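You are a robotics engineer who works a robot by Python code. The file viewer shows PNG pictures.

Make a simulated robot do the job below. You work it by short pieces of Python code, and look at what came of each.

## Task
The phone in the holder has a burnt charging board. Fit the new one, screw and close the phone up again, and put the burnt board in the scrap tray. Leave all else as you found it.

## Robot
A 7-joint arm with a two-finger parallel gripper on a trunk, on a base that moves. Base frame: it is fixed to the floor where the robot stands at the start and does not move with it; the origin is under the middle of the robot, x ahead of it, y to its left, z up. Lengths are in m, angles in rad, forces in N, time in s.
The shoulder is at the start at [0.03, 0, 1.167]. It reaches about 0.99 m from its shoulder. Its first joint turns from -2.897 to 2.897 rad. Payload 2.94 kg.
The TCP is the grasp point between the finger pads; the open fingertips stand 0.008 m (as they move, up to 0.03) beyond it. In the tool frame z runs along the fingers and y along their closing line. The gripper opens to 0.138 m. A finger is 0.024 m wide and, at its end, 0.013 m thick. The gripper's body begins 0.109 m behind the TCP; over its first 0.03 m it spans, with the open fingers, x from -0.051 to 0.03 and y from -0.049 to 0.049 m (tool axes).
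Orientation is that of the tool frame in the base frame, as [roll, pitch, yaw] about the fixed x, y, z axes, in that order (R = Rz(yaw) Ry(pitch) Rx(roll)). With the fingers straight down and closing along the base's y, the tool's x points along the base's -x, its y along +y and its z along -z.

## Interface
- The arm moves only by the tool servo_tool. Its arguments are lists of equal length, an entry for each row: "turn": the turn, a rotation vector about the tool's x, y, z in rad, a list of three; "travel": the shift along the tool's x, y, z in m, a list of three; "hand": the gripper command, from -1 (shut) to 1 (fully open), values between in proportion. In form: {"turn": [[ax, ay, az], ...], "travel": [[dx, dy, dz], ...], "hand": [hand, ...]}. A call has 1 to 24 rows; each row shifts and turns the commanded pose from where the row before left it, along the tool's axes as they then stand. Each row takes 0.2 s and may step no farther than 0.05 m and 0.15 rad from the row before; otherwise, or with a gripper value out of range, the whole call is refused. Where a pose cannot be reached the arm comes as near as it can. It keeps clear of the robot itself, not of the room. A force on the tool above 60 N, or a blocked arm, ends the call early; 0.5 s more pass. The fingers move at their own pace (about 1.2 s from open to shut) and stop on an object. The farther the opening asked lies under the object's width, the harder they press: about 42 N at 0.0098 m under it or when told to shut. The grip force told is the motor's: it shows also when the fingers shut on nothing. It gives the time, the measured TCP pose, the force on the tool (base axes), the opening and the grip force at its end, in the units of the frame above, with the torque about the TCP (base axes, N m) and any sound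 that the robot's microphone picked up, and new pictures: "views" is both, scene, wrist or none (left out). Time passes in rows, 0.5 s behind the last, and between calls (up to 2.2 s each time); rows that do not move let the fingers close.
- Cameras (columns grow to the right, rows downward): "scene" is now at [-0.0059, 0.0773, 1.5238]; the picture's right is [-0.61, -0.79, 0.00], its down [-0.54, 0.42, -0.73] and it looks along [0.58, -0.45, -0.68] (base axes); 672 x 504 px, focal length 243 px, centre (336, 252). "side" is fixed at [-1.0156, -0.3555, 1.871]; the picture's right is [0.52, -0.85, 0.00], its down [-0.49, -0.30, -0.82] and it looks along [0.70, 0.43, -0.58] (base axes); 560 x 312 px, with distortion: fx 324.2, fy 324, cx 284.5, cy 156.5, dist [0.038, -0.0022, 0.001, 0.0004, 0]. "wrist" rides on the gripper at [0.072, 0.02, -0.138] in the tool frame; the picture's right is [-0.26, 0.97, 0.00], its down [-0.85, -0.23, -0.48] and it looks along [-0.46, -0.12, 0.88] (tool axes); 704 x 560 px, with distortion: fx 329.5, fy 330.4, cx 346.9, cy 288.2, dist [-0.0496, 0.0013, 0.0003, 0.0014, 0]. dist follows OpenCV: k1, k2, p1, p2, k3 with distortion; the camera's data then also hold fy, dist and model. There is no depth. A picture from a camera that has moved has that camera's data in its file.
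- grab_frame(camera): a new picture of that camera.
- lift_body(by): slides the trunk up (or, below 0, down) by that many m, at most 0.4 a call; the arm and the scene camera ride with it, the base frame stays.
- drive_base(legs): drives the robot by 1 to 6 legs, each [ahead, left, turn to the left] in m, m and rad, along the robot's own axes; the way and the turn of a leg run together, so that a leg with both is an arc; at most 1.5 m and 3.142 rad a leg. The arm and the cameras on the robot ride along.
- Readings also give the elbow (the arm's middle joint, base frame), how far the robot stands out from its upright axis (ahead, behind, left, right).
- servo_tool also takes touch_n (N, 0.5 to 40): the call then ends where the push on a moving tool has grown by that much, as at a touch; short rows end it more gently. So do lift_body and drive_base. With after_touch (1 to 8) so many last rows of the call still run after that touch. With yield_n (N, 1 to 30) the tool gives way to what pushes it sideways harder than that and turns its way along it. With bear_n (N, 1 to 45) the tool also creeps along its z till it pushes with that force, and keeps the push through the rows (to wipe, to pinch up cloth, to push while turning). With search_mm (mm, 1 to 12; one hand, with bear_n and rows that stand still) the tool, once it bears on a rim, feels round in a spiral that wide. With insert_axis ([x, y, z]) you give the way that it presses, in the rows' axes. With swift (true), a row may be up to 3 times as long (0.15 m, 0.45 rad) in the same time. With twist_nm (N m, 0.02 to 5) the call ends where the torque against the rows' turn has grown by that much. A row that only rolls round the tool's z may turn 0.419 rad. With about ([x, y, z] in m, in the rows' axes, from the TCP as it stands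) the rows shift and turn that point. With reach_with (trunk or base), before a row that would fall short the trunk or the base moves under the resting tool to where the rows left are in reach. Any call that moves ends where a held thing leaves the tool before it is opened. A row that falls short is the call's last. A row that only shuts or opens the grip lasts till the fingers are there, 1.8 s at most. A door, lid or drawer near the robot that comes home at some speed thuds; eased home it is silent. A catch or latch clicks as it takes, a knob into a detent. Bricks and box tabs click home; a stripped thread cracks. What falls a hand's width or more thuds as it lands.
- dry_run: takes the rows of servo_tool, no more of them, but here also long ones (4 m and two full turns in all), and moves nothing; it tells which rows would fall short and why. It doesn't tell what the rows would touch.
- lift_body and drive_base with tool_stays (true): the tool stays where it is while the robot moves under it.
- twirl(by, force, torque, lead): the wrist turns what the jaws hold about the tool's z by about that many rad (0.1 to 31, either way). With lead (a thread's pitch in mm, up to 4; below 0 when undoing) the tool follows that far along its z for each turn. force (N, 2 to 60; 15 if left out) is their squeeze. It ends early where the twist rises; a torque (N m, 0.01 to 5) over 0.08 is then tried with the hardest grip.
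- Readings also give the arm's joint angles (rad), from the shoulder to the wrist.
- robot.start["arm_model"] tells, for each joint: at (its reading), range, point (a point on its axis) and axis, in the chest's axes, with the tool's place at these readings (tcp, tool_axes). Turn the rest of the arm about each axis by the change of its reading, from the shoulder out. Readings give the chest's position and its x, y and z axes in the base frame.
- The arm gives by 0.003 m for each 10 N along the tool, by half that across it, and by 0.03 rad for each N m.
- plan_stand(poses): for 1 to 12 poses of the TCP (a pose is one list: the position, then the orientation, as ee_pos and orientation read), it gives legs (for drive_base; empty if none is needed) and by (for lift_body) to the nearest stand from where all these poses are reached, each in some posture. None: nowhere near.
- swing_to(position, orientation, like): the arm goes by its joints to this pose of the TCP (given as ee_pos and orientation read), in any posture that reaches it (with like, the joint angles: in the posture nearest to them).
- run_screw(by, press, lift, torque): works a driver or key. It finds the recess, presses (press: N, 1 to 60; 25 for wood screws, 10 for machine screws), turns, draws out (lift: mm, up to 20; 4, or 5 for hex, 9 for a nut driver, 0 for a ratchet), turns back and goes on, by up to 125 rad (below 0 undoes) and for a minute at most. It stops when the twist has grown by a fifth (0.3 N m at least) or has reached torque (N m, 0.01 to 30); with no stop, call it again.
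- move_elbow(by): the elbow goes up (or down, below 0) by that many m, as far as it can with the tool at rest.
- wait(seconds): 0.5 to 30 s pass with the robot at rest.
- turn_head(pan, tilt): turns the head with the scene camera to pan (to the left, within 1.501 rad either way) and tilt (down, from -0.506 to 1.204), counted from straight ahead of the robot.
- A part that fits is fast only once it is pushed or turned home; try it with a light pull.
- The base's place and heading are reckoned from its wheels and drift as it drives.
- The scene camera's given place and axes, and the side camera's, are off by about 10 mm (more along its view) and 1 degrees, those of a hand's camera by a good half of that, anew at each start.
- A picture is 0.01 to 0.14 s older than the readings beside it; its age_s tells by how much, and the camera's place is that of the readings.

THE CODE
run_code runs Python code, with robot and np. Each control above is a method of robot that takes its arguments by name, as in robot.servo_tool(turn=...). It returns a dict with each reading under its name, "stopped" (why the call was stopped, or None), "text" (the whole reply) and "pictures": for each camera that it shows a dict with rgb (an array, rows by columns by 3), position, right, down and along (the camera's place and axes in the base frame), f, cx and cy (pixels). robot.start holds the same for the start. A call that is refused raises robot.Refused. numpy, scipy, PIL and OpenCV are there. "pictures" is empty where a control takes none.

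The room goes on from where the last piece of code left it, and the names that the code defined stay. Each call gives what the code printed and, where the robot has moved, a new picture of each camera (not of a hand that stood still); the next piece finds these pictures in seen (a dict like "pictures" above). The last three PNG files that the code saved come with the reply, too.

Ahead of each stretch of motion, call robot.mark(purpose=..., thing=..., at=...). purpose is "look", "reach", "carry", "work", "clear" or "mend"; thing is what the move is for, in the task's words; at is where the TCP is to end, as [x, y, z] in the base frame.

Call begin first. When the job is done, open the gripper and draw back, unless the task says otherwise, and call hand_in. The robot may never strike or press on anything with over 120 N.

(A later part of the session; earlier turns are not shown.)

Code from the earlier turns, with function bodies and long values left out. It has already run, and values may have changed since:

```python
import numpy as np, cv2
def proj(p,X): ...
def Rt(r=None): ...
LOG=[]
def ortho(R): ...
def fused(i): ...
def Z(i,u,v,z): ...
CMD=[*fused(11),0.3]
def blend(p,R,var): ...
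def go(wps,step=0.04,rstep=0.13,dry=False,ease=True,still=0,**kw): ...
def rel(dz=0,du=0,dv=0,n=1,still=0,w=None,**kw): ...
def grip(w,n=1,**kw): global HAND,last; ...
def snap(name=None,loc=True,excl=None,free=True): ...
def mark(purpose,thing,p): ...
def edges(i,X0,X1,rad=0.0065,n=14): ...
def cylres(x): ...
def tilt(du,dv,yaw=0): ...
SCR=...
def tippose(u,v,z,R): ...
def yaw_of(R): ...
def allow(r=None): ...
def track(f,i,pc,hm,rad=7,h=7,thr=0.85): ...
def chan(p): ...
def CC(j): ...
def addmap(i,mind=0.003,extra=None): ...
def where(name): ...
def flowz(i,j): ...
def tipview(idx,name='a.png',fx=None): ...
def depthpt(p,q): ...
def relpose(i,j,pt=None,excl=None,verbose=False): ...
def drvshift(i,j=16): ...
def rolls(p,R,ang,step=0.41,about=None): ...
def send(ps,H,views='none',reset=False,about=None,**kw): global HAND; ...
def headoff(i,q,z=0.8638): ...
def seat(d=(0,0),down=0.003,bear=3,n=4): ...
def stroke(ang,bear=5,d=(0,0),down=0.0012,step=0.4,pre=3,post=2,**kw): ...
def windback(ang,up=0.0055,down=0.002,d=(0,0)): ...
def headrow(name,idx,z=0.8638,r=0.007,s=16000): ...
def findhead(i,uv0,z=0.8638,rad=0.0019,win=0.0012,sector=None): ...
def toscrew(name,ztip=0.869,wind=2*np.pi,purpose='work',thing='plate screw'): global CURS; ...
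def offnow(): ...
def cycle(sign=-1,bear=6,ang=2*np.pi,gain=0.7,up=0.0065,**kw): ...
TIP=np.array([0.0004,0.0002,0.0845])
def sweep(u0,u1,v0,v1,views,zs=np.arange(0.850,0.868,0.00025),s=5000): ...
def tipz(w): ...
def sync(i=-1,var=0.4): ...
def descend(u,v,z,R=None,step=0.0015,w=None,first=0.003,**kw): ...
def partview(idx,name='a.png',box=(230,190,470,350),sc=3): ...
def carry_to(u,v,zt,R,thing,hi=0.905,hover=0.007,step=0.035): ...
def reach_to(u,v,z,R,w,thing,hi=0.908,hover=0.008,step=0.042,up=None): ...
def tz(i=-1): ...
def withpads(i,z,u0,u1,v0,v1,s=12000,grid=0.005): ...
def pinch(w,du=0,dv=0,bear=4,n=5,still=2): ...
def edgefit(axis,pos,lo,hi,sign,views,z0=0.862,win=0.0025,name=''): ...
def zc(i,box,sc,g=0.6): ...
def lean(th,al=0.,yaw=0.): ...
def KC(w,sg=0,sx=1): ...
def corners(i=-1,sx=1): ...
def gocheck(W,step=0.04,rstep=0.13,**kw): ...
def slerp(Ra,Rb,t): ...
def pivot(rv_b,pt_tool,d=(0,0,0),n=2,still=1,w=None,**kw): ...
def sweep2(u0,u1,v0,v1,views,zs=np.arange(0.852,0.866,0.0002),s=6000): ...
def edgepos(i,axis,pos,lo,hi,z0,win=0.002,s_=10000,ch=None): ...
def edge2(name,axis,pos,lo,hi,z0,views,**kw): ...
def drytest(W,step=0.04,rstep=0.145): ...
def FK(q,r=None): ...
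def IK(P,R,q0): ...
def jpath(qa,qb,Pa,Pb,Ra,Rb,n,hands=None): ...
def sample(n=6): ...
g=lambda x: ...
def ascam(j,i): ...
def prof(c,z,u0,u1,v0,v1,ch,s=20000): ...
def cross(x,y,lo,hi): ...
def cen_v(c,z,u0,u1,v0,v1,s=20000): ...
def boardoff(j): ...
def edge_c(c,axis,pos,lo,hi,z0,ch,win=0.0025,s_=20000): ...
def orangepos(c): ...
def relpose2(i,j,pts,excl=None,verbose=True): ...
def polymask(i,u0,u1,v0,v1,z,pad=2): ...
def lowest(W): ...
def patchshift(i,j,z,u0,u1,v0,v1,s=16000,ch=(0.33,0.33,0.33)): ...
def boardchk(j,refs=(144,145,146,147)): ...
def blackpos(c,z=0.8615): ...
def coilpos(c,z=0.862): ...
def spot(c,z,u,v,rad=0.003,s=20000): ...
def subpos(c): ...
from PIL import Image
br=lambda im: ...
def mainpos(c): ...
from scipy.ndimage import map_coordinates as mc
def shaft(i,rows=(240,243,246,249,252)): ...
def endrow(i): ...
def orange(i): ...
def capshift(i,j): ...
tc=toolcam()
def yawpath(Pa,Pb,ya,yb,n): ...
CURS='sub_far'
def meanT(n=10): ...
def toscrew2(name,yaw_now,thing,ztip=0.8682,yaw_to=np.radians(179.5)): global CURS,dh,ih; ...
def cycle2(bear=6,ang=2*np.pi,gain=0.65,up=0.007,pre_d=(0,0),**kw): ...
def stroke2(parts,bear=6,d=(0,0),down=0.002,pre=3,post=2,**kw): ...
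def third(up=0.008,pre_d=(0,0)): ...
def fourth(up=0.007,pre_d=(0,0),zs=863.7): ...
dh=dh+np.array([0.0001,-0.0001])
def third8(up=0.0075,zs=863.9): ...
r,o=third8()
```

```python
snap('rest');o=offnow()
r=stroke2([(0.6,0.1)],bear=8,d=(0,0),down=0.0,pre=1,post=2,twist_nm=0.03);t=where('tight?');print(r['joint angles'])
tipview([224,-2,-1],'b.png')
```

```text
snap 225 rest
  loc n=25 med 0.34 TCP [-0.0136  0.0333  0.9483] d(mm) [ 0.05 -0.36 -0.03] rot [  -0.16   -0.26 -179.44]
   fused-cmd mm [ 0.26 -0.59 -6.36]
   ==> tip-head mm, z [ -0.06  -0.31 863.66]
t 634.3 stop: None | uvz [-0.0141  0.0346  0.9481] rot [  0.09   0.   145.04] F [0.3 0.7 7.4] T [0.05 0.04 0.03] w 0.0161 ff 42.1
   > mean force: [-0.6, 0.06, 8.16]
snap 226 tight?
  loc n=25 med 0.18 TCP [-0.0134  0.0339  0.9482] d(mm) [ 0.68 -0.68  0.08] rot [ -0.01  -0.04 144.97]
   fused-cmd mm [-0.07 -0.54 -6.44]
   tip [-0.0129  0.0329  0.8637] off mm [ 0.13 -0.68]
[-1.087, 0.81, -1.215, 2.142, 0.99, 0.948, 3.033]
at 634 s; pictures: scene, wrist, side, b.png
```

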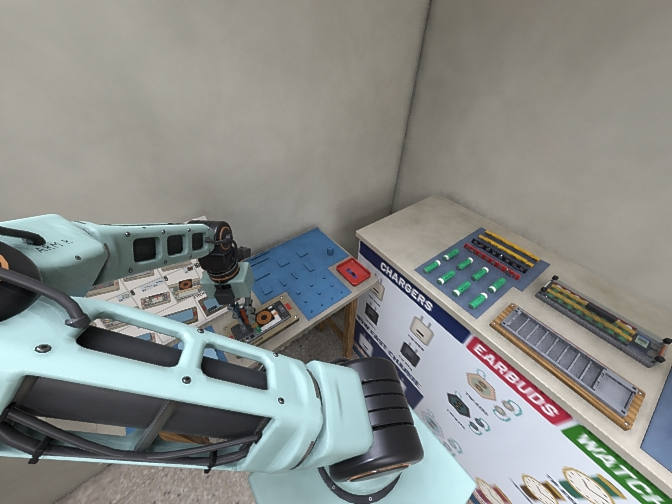

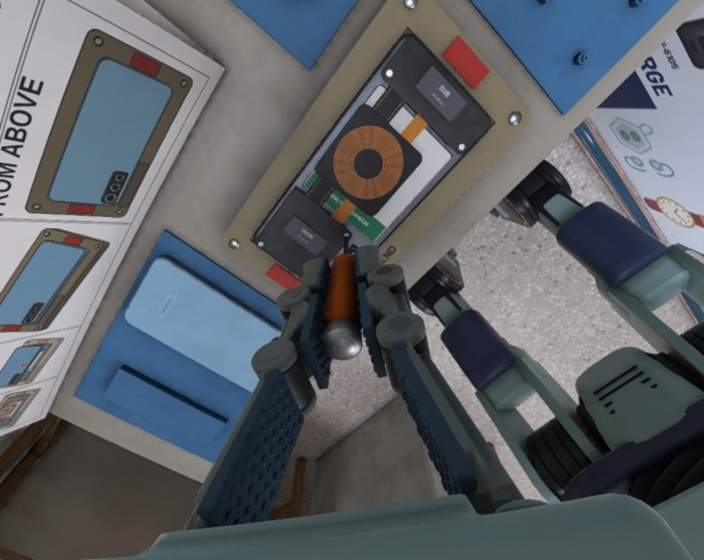

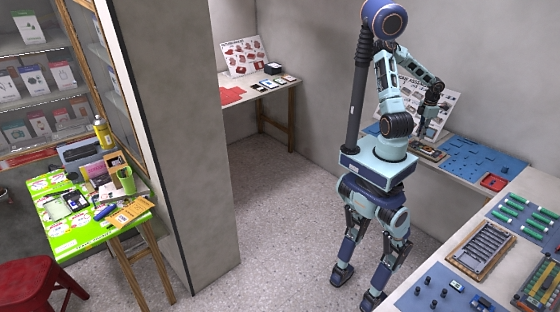

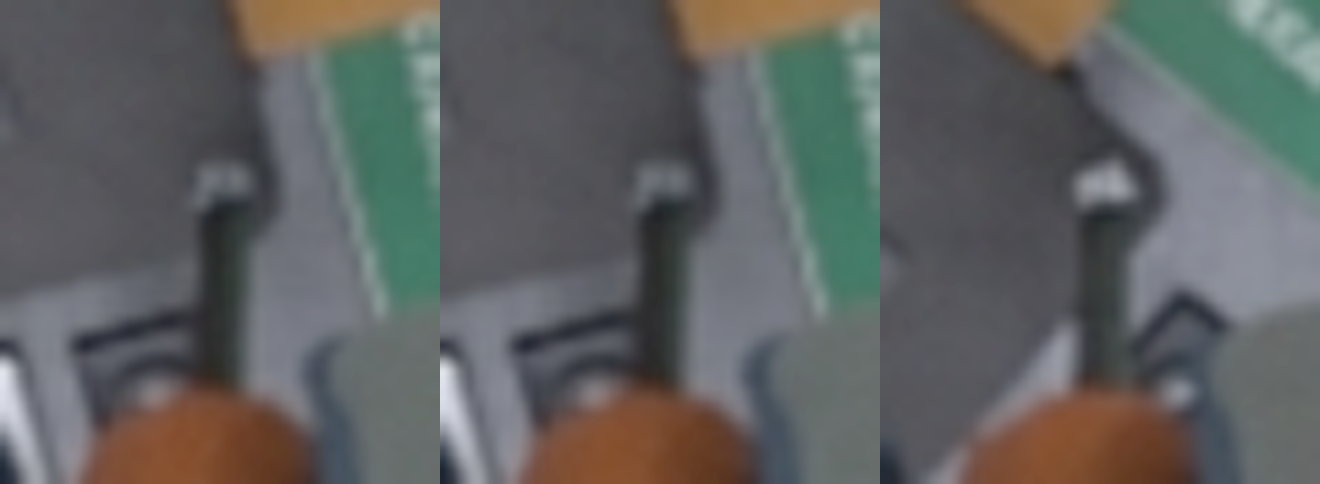

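```python
meanT(12)
Image.fromarray(np.vstack([headrow(CURS,[49,218,221,223,225,226],z=0.8638)])).save('a.png')
for i in (49,52,54,56,218,221,223): print(i,findhead(i,SCR[CURS],z=0.8638).round(5))
```

```text
Tz [-0.01  0.03  0.04 -0.02  0.02  0.    0.   -0.02 -0.02  0.01  0.02 -0.02] mean [0.025 0.028 0.002] F [-0.5   0.47  7.63]
49 [-0.013   0.0332]
52 [-0.0126  0.0333]
54 [-0.0132  0.0338]
56 [-0.0131  0.0334]
218 [-0.0132  0.0334]
221 [-0.0131  0.0333]
223 [-0.0127  0.0335]
at 640 s; pictures: scene, wrist, side, a.png
```

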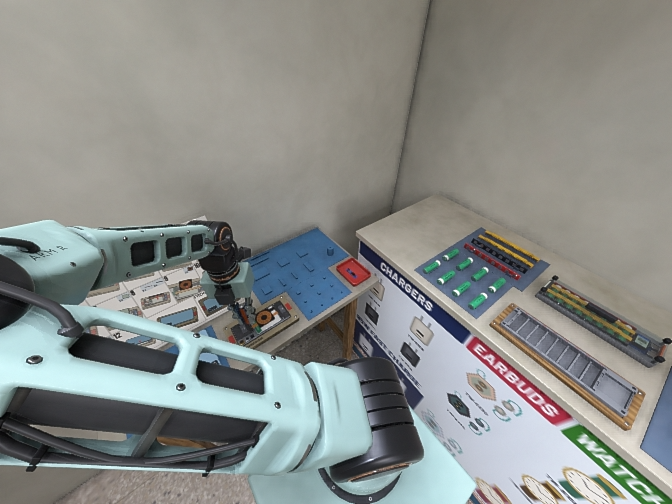

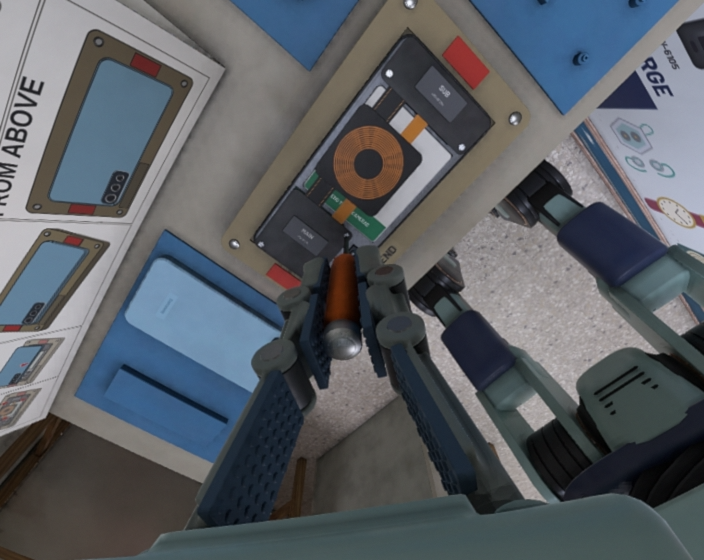

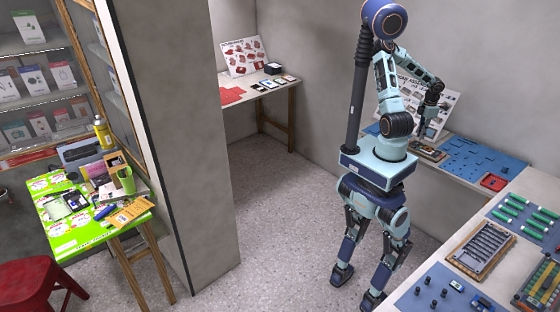

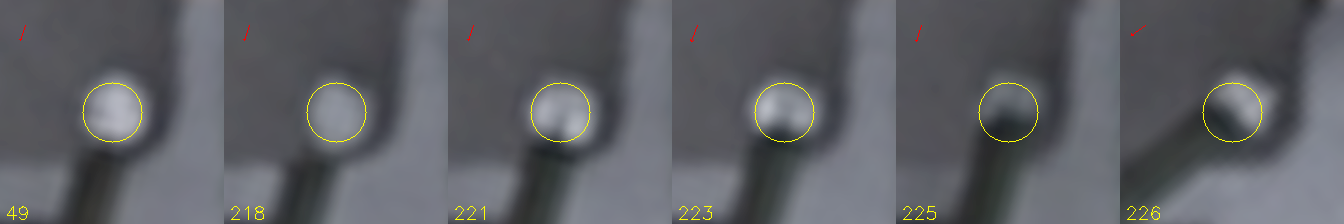

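```python
r=windback(-(2*np.pi+0.6),up=0.0075);snap('wound back');o=offnow();print(r['joint angles'])
if np.hypot(*o[:2])<2.0 and o[2]>864.3:
    d=np.clip(-o[:2]/1000,-0.002,0.002)*0.75
    r=seat(d=d,down=max(0.001,(o[2]-863.9)/1000),bear=8,n=2);snap('seated');o=offnow()
    if np.hypot(*o[:2])<0.7 and o[2]<864.2:
        r=stroke2([(2.4,0.12)],bear=9,d=-o[:2]/1000*0.4,down=0.0,pre=1,post=2,twist_nm=0.03);t=where('tight?')
tipview([226,-3,-2,-1],'b.png')
```

```text
t 644.8 stop: None | uvz [-0.0143  0.0336  0.949 ] rot [ -0.21  -0.06 179.36] F [-0.1  0.5 -1.1] T [-0.    0.01  0.  ] w 0.0161 ff 41.9
   meas-cmd mm [ -0.49  -0.34 -11.13]
snap 227 wound back
  loc n=24 med 0.25 TCP [-0.0144  0.0334  0.9503] d(mm) [-0.04 -0.21  1.27] rot [ -0.23  -0.   179.39]
   fused-cmd mm [-0.4  -0.46 -6.85]
   ==> tip-head mm, z [ -0.57  -0.02 865.81]
[0.134, 0.403, 0.297, 2.145, -0.194, 0.616, -2.834]
t 645.7 stop: None | uvz [-0.0153  0.0336  0.948 ] rot [ -0.02  -0.06 179.3 ] F [-0.5  0.   7.2] T [-0.01  0.06  0.  ] w 0.0161 ff 41.2
   > mean force: [-2.02, -0.01, 10.21]
snap 228 seated
  loc n=25 med 0.32 TCP [-0.0141  0.0335  0.9482] d(mm) [ 1.14 -0.1   0.19] rot [ -0.05  -0.04 179.21]
   fused-cmd mm [-0.59 -0.34 -7.02]
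   ==> tip-head mm, z [ -0.35  -0.05 863.69]
t 647.0 stop: stopped in row 4: the torque grew by the amount asked; the commanded pose is now the measured one | uvz [-0.0136  0.0346  0.9493] rot [ -0.15   0.06 169.79] F [-0.4 -1.   0.5] T [-0.06 -0.02  0.  ] w 0.0161 ff 41.3
snap 229 tight?
  loc n=23 med 0.22 TCP [-0.0133  0.0338  0.9485] d(mm) [ 0.33 -0.81 -0.82] rot [ -0.08  -0.03 169.71]
   fused-cmd mm [-0.13 -0.39 -6.73]
   tip [-0.0123  0.0333  0.864 ] off mm [ 0.68 -0.34]
at 647 s; pictures: scene, wrist, side, b.png
```

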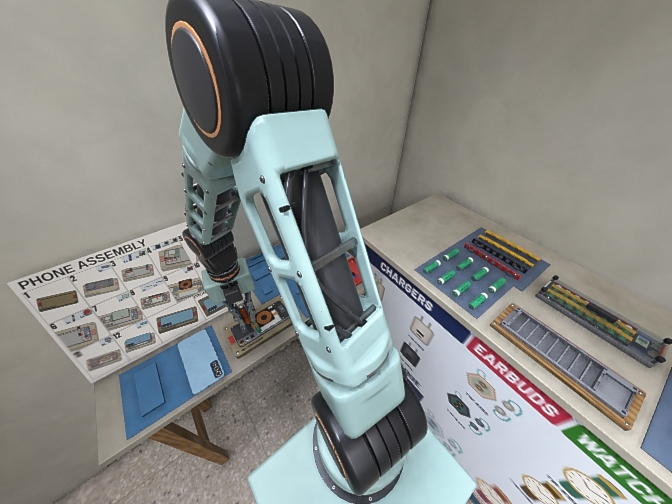

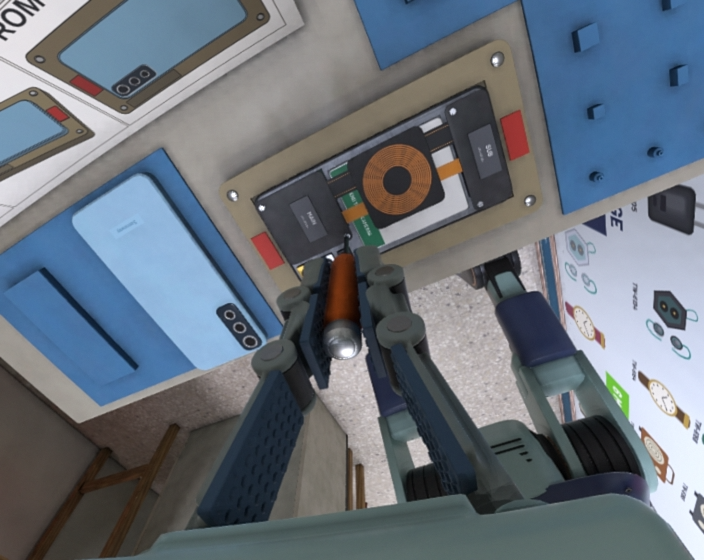

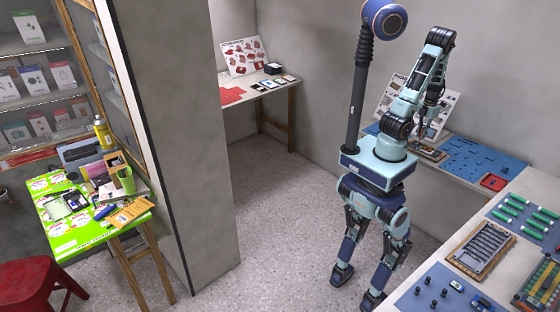

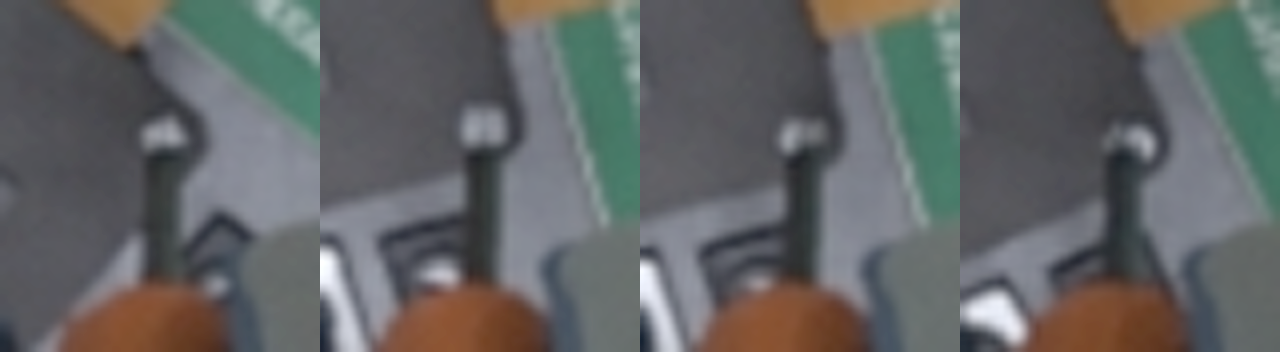

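```python
t=toscrew2('main_far',np.radians(169.75),'MAIN plate screw (far)',ztip=0.870)
Image.fromarray(np.vstack([headrow(CURS,[58,65,-1],z=0.8650)])).save('a.png');tipview([58,65,-1],'b.png');print(orange(-1))
```

```text
t 648.4 stop: None | uvz [0.028  0.0785 0.9553] rot [ -0.09  -0.11 179.42] F [-0.2 -1.2 -0.2] T [ 0.02 -0.01 -0.02] w 0.0161 ff 41.4
   meas-cmd mm [-1.54  1.41  0.8 ]
[0.044, 0.497, 0.311, 1.97, -0.222, 0.709, -2.73]
snap 230 over main_far
  loc n=26 med 0.31 TCP [0.0284 0.0784 0.9543] d(mm) [ 0.47 -0.08 -0.98] rot [ -0.15  -0.15 179.35]
   fused-cmd mm [-0.57  0.87 -0.44]
   tip [0.0293 0.0781 0.8698] off mm [-1.29  1.55]
head [0.0308 0.0767] dh mm [ 1.4753 -1.469 ]
253.12969369503702
at 648 s; pictures: scene, wrist, side, a.png, b.png
```

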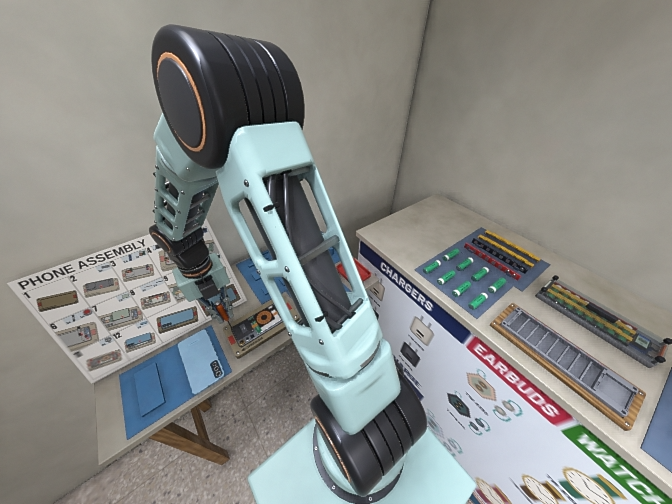

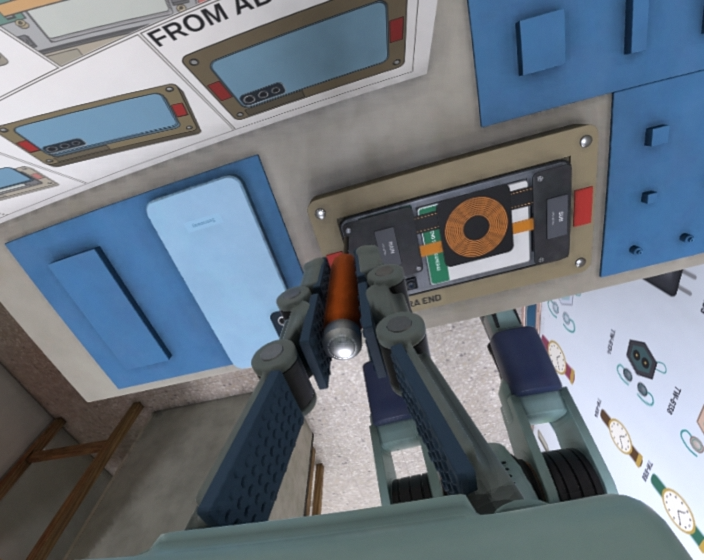

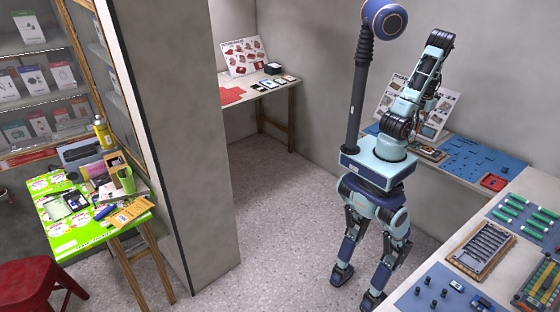

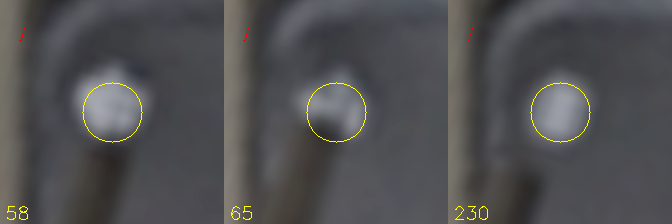

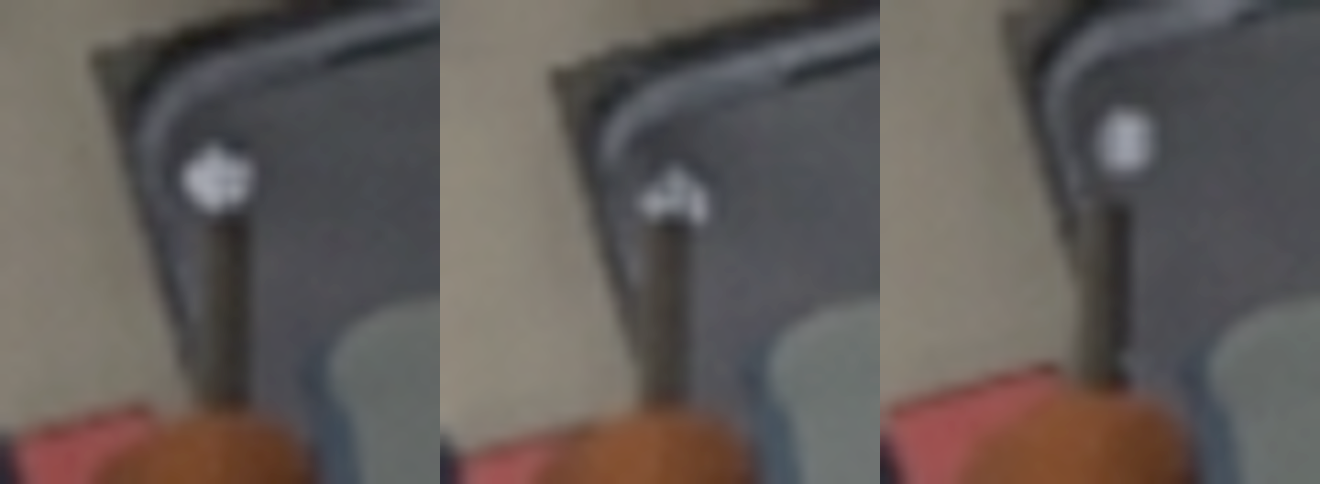

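```python
dh=dh+np.array([0.0001,-0.0001])
r=rel(dz=-0.0027,du=dh[0]*0.75,dv=dh[1]*0.75,n=2,still=1)
snap('aim');o=offnow()
if np.hypot(*o[:2])<1.3:
    r=seat(d=-o[:2]/1000*0.75,down=max(0.001,(o[2]-864.9)/1000),bear=5,n=2);snap('seated');o=offnow()
tipview([230,-2,-1],'b.png')
```

```text
t 649.1 stop: None | uvz [0.0299 0.0761 0.9517] rot [ -0.09  -0.17 179.3 ] F [-1.1  0.2 -1.1] T [-0.01  0.03  0.  ] w 0.0161 ff 41.8
   meas-cmd mm [-0.32 -0.33 -0.36]
snap 231 aim
  loc n=27 med 0.26 TCP [0.0301 0.076  0.9519] d(mm) [ 0.25 -0.02  0.24] rot [ -0.13  -0.17 179.32]
   fused-cmd mm [ 0.02 -0.26 -0.03]
   ==> tip-head mm, z [  0.05  -0.9  867.56]
t 650.1 stop: None | uvz [0.0284 0.0778 0.95  ] rot [ -0.09  -0.11 179.3 ] F [-1.4 -0.2  5.6] T [-0.01  0.05 -0.01] w 0.0161 ff 41.6
   > mean force: [-0.69, 0.04, 7.4]
snap 232 seated
  loc n=25 med 0.27 TCP [0.03   0.0766 0.9492] d(mm) [ 1.65 -1.22 -0.81] rot [ -0.08  -0.07 179.29]
   fused-cmd mm [-0.02 -0.39 -0.12]
   ==> tip-head mm, z [  0.13  -0.38 864.76]
at 650 s; pictures: scene, wrist, side, b.png
```

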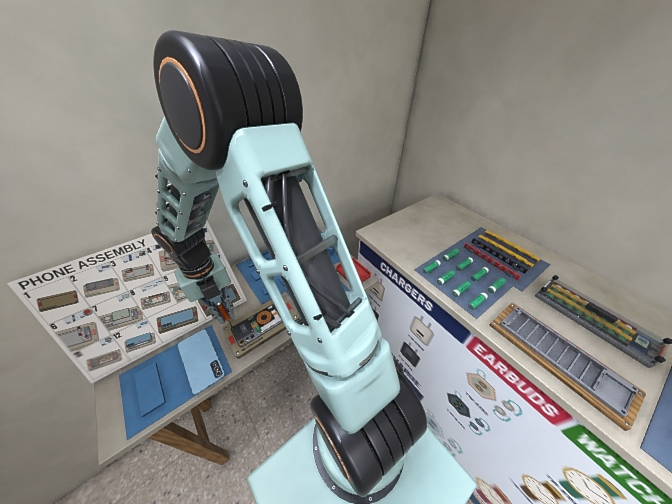

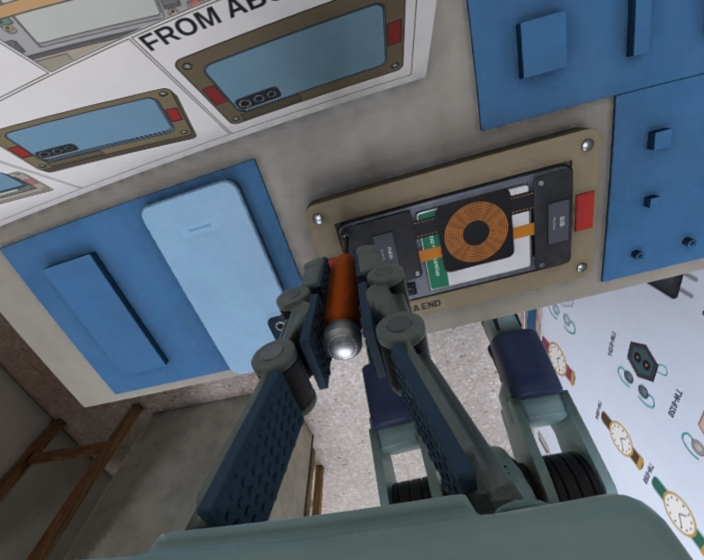

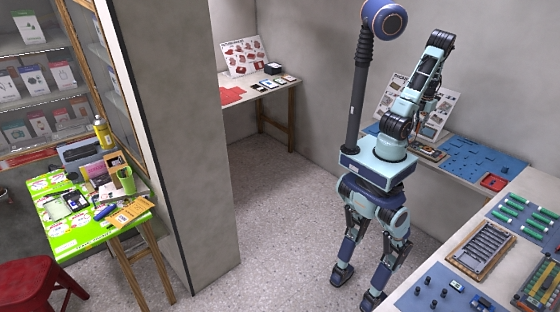

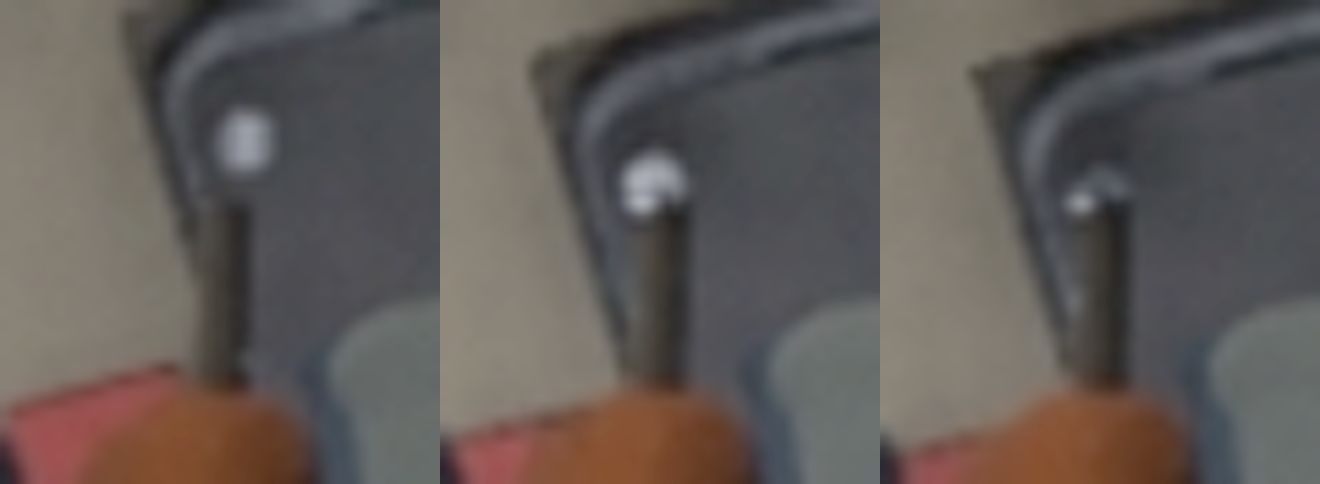

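```python
z0=o[2]
r=stroke(2*np.pi,bear=7,d=(0.0,0.0002),down=0.0,pre=1,post=2,twist_nm=0.03)
snap('stroke end');o=offnow();print(orange(-1))
if not r['stopped'] and np.hypot(*o[:2])<1.0 and o[2]<z0-0.12:
    r,o=cycle2(7,up=0.0075,twist_nm=0.03)
tipview([232,-3,-2,-1],'b.png')
```

```text
t 654.5 stop: None | uvz [0.0294 0.0773 0.9482] rot [  0.09  -0.11 179.88] F [-0.9  0.2  7. ] T [0.04 0.07 0.03] w 0.0161 ff 41.8
   > mean force: [-1.12, -0.01, 6.98]
snap 233 stroke end
  loc n=25 med 0.27 TCP [0.0301 0.0772 0.9489] d(mm) [ 0.74 -0.1   0.69] rot [  0.16  -0.13 179.76]
   fused-cmd mm [ 0.07 -0.01 -0.42]
   ==> tip-head mm, z [  0.14  -0.12 864.5 ]
253.10990684157386
t 658.6 stop: None | uvz [0.03   0.0766 0.9516] rot [  0.09  -0.11 179.25] F [-0.1 -0.  -0.3] T [ 0.   -0.01  0.03] w 0.0161 ff 41.8
   meas-cmd mm [-0.05 -0.55 -3.21]
snap 234 wound back
  loc n=27 med 0.23 TCP [0.0306 0.0773 0.9519] d(mm) [0.59 0.65 0.27] rot [  0.05   0.01 179.35]
   fused-cmd mm [ 0.56  0.24 -2.08]
   ==> tip-head mm, z [  0.8    0.14 867.44]
   orange 253.12
t 663.6 stop: None | uvz [0.0303 0.0768 0.9477] rot [  0.03   0.   179.59] F [0.1 0.1 7.8] T [-0.   -0.03  0.03] w 0.0161 ff 41.4
   > mean force: [-0.6, -0.24, 6.63]
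snap 235 stroke end
  loc n=25 med 0.30 TCP [0.0305 0.077  0.9476] d(mm) [ 0.25  0.23 -0.11] rot [  0.05  -0.09 179.42]
   fused-cmd mm [ 1.    0.1  -4.36]
   ==> tip-head mm, z [  0.57  -0.09 863.22]
   orange 253.1
at 664 s; pictures: scene, wrist, side, b.png
```

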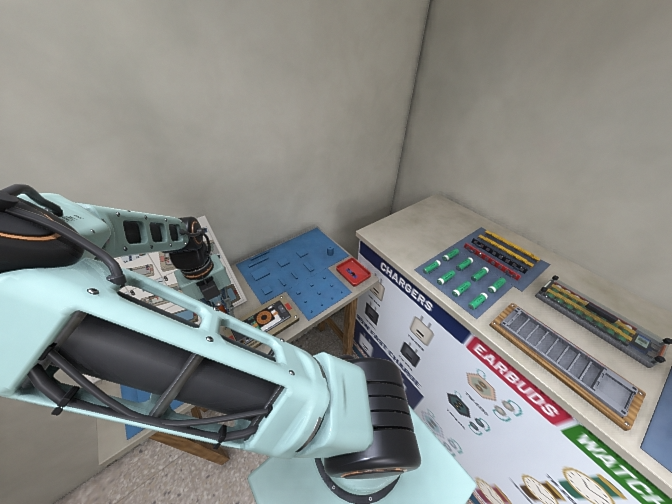

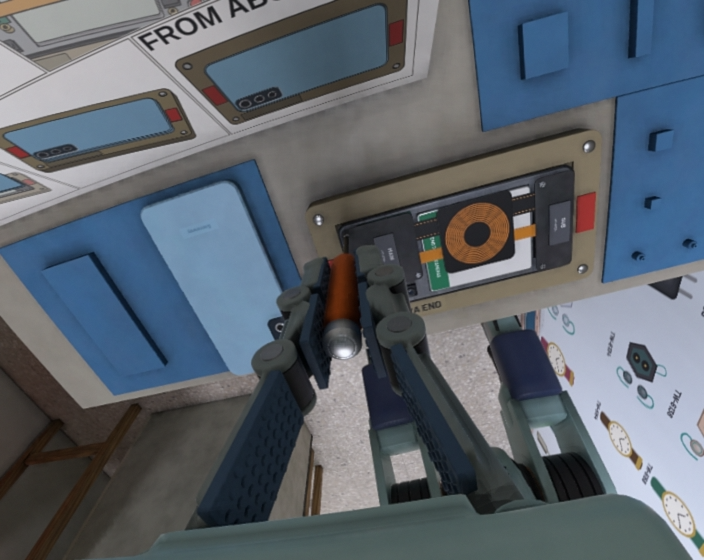

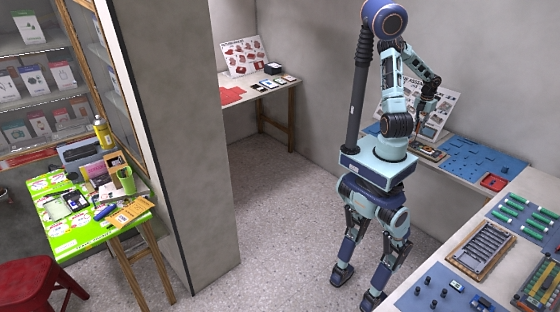

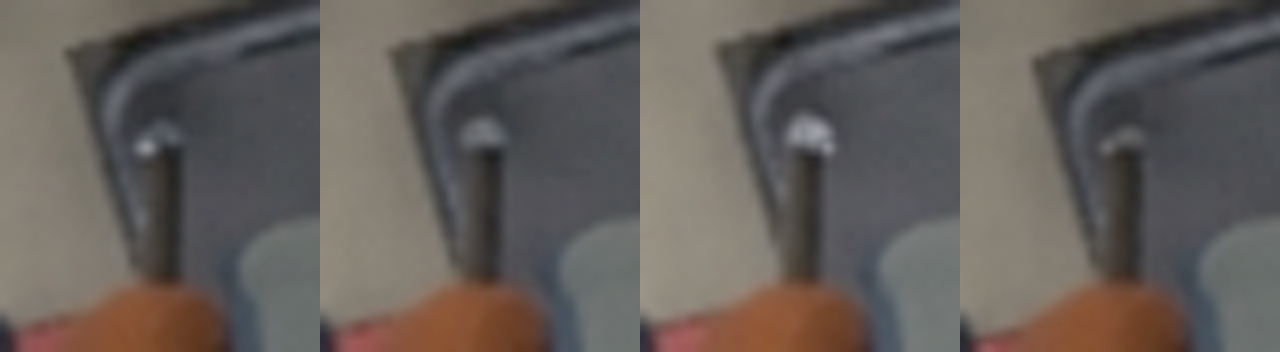

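```python
TIP[0]=0.0008;dh=dh+np.array([0.0004,-0.0001])
r=windback(-2*np.pi,up=0.008);snap('wound back');o=offnow()
if np.hypot(*o[:2])<2.0 and o[2]>864.8:
    d=np.clip(-o[:2]/1000,-0.002,0.002)*0.65
    r=stroke2([(3.69,0.41)],bear=8,d=d,down=max(0.001,(o[2]-864.6)/1000),pre=2,post=0,twist_nm=0.03)
    t=where('half')
    if not r['stopped']:
        r=stroke2([(2*np.pi-3.69,0.124)],bear=9,d=(0,0),down=0.0,pre=1,post=2,twist_nm=0.03);t=where('tight?')
tipview([235,-3,-2,-1],'b.png')
```

```text
t 667.6 stop: None | uvz [0.0295 0.077  0.9495] rot [  0.03  -0.17 179.47] F [ 0.7 -0.5  0.1] T [ 0.03  0.01 -0.05] w 0.0161 ff 42.4
   meas-cmd mm [-0.04  0.05 -8.45]
snap 236 wound back
  loc n=25 med 0.28 TCP [0.0305 0.0772 0.9507] d(mm) [1.06 0.21 1.19] rot [  0.1   -0.16 179.55]
   fused-cmd mm [ 1.02  0.25 -5.14]
   ==> tip-head mm, z [  0.08   0.1  866.45]
t 670.7 stop: None | uvz [0.0319 0.076  0.9478] rot [  0.26   0.23 -31.9 ] F [-0.4  0.7  7.3] T [0.12 0.03 0.02] w 0.0161 ff 41.9
snap 237 half
  loc n=52 med 0.18 TCP [0.0309 0.0759 0.9475] d(mm) [-0.97 -0.17 -0.29] rot [  0.19   0.27 -31.7 ]
   fused-cmd mm [ 0.22  0.34 -6.47]
   tip [0.0303 0.0772 0.863 ] off mm [-0.33  0.57]
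t 676.1 stop: None | uvz [0.0301 0.0758 0.9469] rot [ -0.38   0.   179.42] F [-0.5  0.4  8.7] T [0.09 0.06 0.01] w 0.0161 ff 41.5
   > mean force: [-0.79, 1.35, 7.87]
snap 238 tight?
  loc n=26 med 0.26 TCP [0.0304 0.0763 0.9474] d(mm) [0.23 0.49 0.49] rot [ -0.37  -0.02 179.39]
   fused-cmd mm [ 0.92 -0.57 -6.59]
   tip [0.0311 0.0764 0.8629] off mm [ 0.55 -0.24]
at 676 s; pictures: scene, wrist, side, b.png
```

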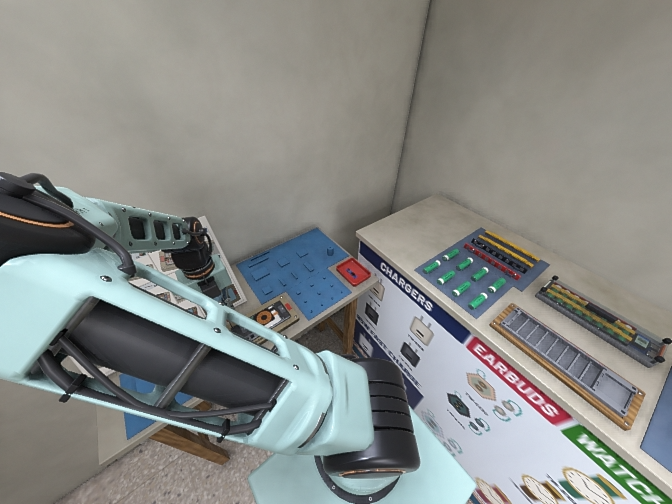

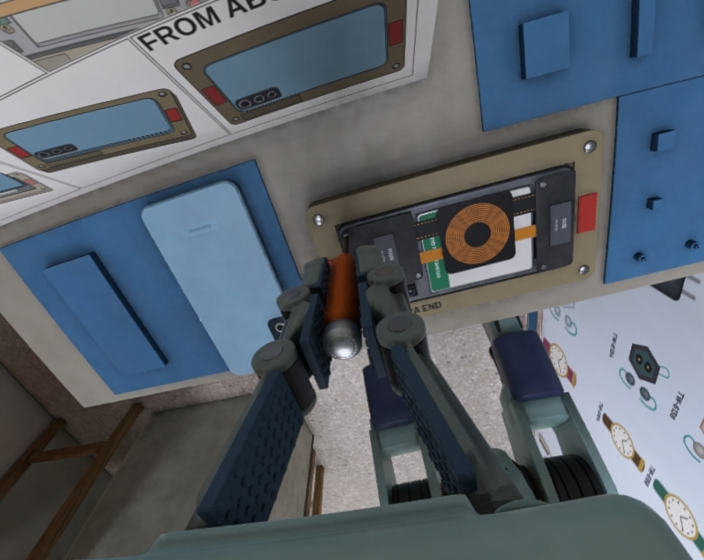

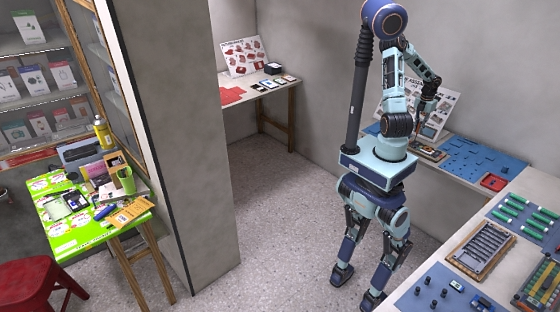

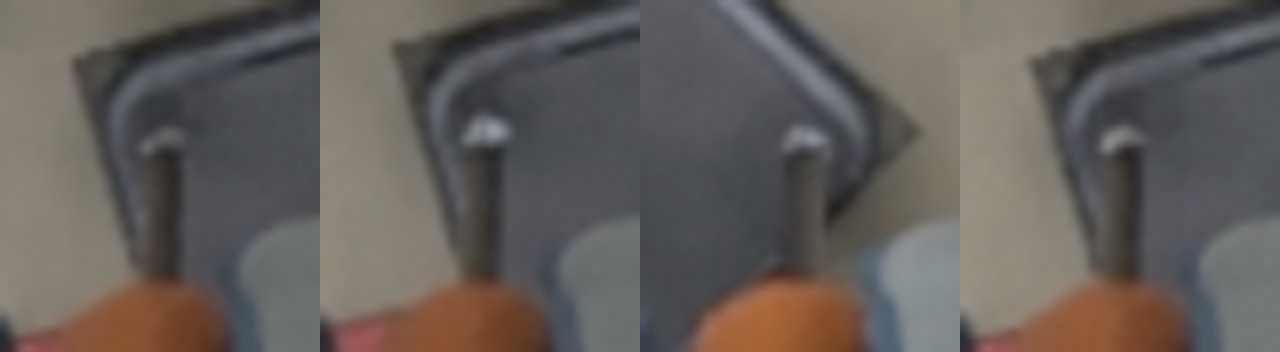

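```python
o=offnow()
r=windback(-2*np.pi,up=0.008);snap('wound back');o=offnow()
if np.hypot(*o[:2])<2.0 and o[2]>864.3:
    d=np.clip(-o[:2]/1000,-0.002,0.002)*0.75
    r=seat(d=d,down=max(0.001,(o[2]-863.9)/1000),bear=8,n=2);snap('seated');o=offnow()
    if np.hypot(*o[:2])<0.7 and o[2]<864.2:
        r=stroke2([(2.52,0.12)],bear=9,d=-o[:2]/1000*0.4,down=0.0,pre=1,post=2,twist_nm=0.03);t=where('tight?')
tipview([238,-3,-2,-1],'b.png')
```

```text
==> tip-head mm, z [  0.14  -0.1  862.99]
t 680.2 stop: None | uvz [0.0299 0.0759 0.9506] rot [ -0.21  -0.34 179.25] F [-0.1 -0.8  0.2] T [ 0.05 -0.    0.01] w 0.0161 ff 41.7
   meas-cmd mm [ 0.47 -1.02 -9.38]
snap 239 wound back
  loc n=26 med 0.25 TCP [0.0301 0.0765 0.9505] d(mm) [ 0.23  0.65 -0.09] rot [ -0.13  -0.38 179.25]
   fused-cmd mm [ 0.58 -0.1  -7.02]
   ==> tip-head mm, z [ -0.61  -0.2  866.01]
t 681.2 stop: None | uvz [0.0297 0.0789 0.9498] rot [  0.32  -0.34 179.3 ] F [-1.5 -0.6  8.1] T [-0.02  0.15  0.  ] w 0.0161 ff 41.7
   > mean force: [-1.96, 0.1, 9.77]
snap 240 seated
  loc n=26 med 0.26 TCP [0.0303 0.0775 0.9486] d(mm) [ 0.51 -1.35 -1.23] rot [  0.33  -0.33 179.31]
   fused-cmd mm [ 0.23  0.72 -6.86]
   ==> tip-head mm, z [ -0.43  -0.   864.02]
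t 682.8 stop: stopped in row 4: the torque grew by the amount asked; the commanded pose is now the measured one | uvz [0.0303 0.0786 0.9499] rot [  0.09   0.   164.63] F [ 0.7 -0.1  0.9] T [-0.02 -0.01 -0.01] w 0.0161 ff 42.1
snap 241 tight?
  loc n=35 med 0.25 TCP [0.0309 0.0772 0.9486] d(mm) [ 0.53 -1.41 -1.25] rot [  0.13  -0.01 164.6 ]
   fused-cmd mm [ 0.13  0.03 -6.78]
   tip [0.0314 0.0763 0.8642] off mm [ 0.83 -0.27]
at 683 s; pictures: scene, wrist, side, b.png
```

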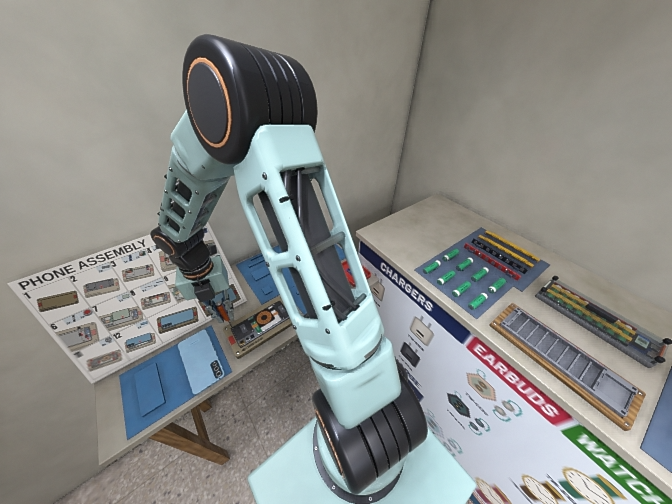

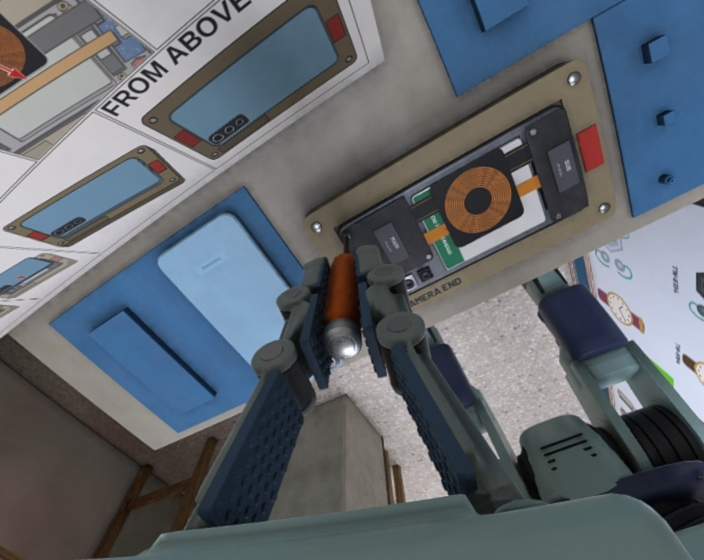

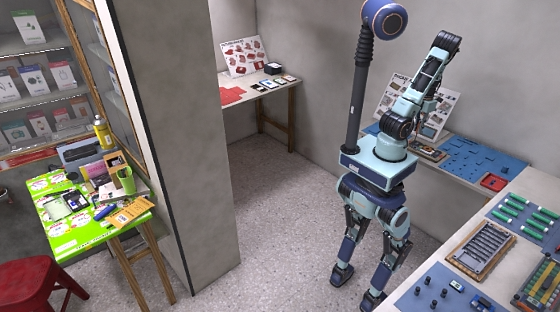

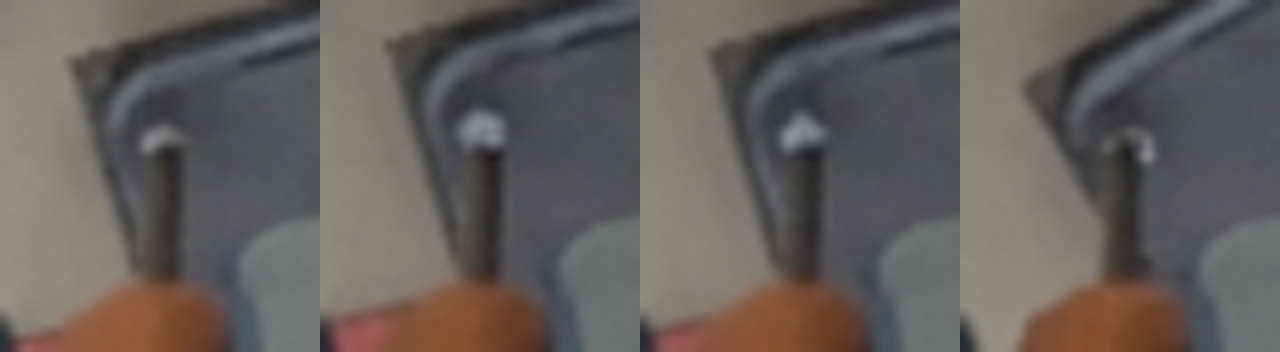

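```python
def drv(i,j):
    """shift of the driver in the hand between two pictures, from handle end and cap"""
    def tm(box):
        x0,y0,x1,y1=box;A_=cv2.resize(LOG[i]['rgb'][y0:y1,x0:x1].astype('f4'),None,fx=16,fy=16,interpolation=cv2.INTER_CUBIC);B_=cv2.resize(LOG[j]['rgb'][y0-2:y1+2,x0-2:x1+2].astype('f4'),None,fx=16,fy=16,interpolation=cv2.INTER_CUBIC)
        r=cv2.matchTemplate(B_,A_,cv2.TM_CCOEFF_NORMED);y,x=np.unravel_index(r.argmax(),r.shape);return x/16-2,y/16-2
    return tm((331,314,357,334))
def oedge(i):
    a=LOG[i]['rgb'].astype('f4');o=a[...,0]-a[...,2];ys=np.arange(312,336,0.1)
    p=np.mean([mc(o,[ys,np.full_like(ys,343.5+d)],order=3) for d in (-3,-2,-1,0,1,2,3)],0);d=-np.gradient(p);w=np.clip(d-0.5*d.max(),0,None);return (w@ys)/w.sum()
for name,ref,idx in [('sub_near',37,(38,40,42,44,46,48,209,210,212,214,216)),('main_near',49,(50,51,53,55,57,219,220,222,225,228)),('main_far',58,(59,60,62,64,66,232,233,235,238,240))]:
    print(name)
    for i in idx:
        print('  ',i,relpose(ref,i),'orange',round(orange(i),2),'upper',round(oedge(i),2))
for P in ([0.0008,0,0.0275],[0.0008,0,0.0285],[0.0018,0,0.0275],[0.008,0,0.038],[0.008,0,0.039],[0.009,0,0.038],[0.008,0,-0.031],[0.008,0,-0.030],[0.009,0,-0.031]): print(P,proj(tc,[np.array(P)]).round(2))
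```

```text
sub_near
   38 [-0.45  0.37 -4.92] orange 255.83 upper 323.99
   40 [-0.14  0.   -4.68] orange 255.74 upper 324.02
   42 [-0.65 -0.05 -5.22] orange 255.57 upper 323.9
   44 [-0.64  0.01 -4.71] orange 255.47 upper 323.61
   46 [-0.03 -0.41 -3.55] orange 255.32 upper 323.52
   48 [-0.53 -0.15 -3.5 ] orange 255.36 upper 323.26
   209 [-2.32  0.1  -3.39] orange 253.36 upper 319.36
   210 [-1.99  0.22 -3.71] orange 253.4 upper 319.34
   212 [-1.46 -0.04 -4.92] orange 253.31 upper 319.38
   214 [-1.96  0.2  -4.24] orange 253.26 upper 319.21
   216 [-1.5   0.43 -4.16] orange 253.3 upper 319.11
main_near
   50 [ 0.18  0.49 -5.23] orange 255.27 upper 323.2
   51 [ 0.7   0.11 -4.95] orange 255.31 upper 323.16
   53 [ 0.77  0.12 -4.49] orange 255.25 upper 323.07
   55 [ 0.51  0.14 -4.02] orange 255.12 upper 322.75
   57 [ 1.06  0.   -3.82] orange 255.15 upper 322.61
   219 [ 0.11 -0.21 -3.93] orange 253.26 upper 319.2
   220 [ 0.14 -0.11 -4.24] orange 253.24 upper 319.12
   222 [ 0.18  0.05 -4.46] orange 253.18 upper 318.93
   225 [-0.14 -0.06 -4.71] orange 253.11 upper 318.57
   228 [-0.43  0.19 -4.64] orange 253.07 upper 318.39
main_far
   59 [-0.01  0.03 -4.91] orange 255.01 upper 322.33
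   60 [ 0.37  0.63 -4.62] orange 255.04 upper 322.21
   62 [ 0.37  0.59 -4.16] orange 254.96 upper 322.21
   64 [ 0.56  0.81 -3.69] orange 254.86 upper 321.96
   66 [ 0.97  0.62 -3.47] orange 254.78 upper 321.92
   232 [-0.17  0.33 -3.65] orange 253.2 upper 318.32
   233 [-0.15  0.59 -3.94] orange 253.11 upper 318.34
   235 [ 0.28  0.63 -5.18] orange 253.1 upper 318.15
   238 [ 0.25  0.5  -5.42] orange 253.02 upper 318.13
   240 [-0.32  0.62 -4.4 ] orange 252.93 upper 317.8
[0.0008, 0, 0.0275] [[345.06 270.33]]
[0.0008, 0, 0.0285] [[345.08 269.56]]
[0.0018, 0, 0.0275] [[344.57 268.74]]
[0.008, 0, 0.038] [[341.83 251.37]]
[0.008, 0, 0.039] [[341.86 250.71]]
[0.009, 0, 0.038] [[341.35 249.78]]
[0.008, 0, -0.031] [[338.71 319.15]]
[0.008, 0, -0.03] [[338.77 317.71]]
[0.009, 0, -0.031] [[337.98 317.05]]
at 683 s; pictures: none, as the robot has not moved
```

```python
Pf,Rf=fused(-1);CMD[0]=Pf.copy();CMD[1]=ortho(Rf+Rt());CMD[2]=0.4
r=stroke2([(2.4,0.12)],bear=5,d=(-0.0001,0.0),down=0.0005,pre=2,post=2,twist_nm=0.03);t=where('tight?')
print(r['text'][:50]);tipview([238,241,-1],'b.png')
```

```text
t 691.1 stop: None | uvz [0.0328 0.0768 0.9509] rot [ 0.02  0.11 27.01] F [ 1.2 -0.6  4.9] T [ 0.03 -0.    0.01] w 0.0161 ff 42.0
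   > mean force: [-0.28, -0.79, 4.5]
snap 242 tight?
  loc n=60 med 0.16 TCP [0.0329 0.077  0.9486] d(mm) [ 0.11  0.16 -2.26] rot [-0.02  0.19 26.92]
   fused-cmd mm [0.53 0.58 0.49]
   tip [0.0317 0.0769 0.8641] off mm [1.1  0.34]
clock: 691.1
ee_pos: [0.7135, -0.1752, 0.9509]
ori
at 691 s; pictures: scene, wrist, side, b.png
```

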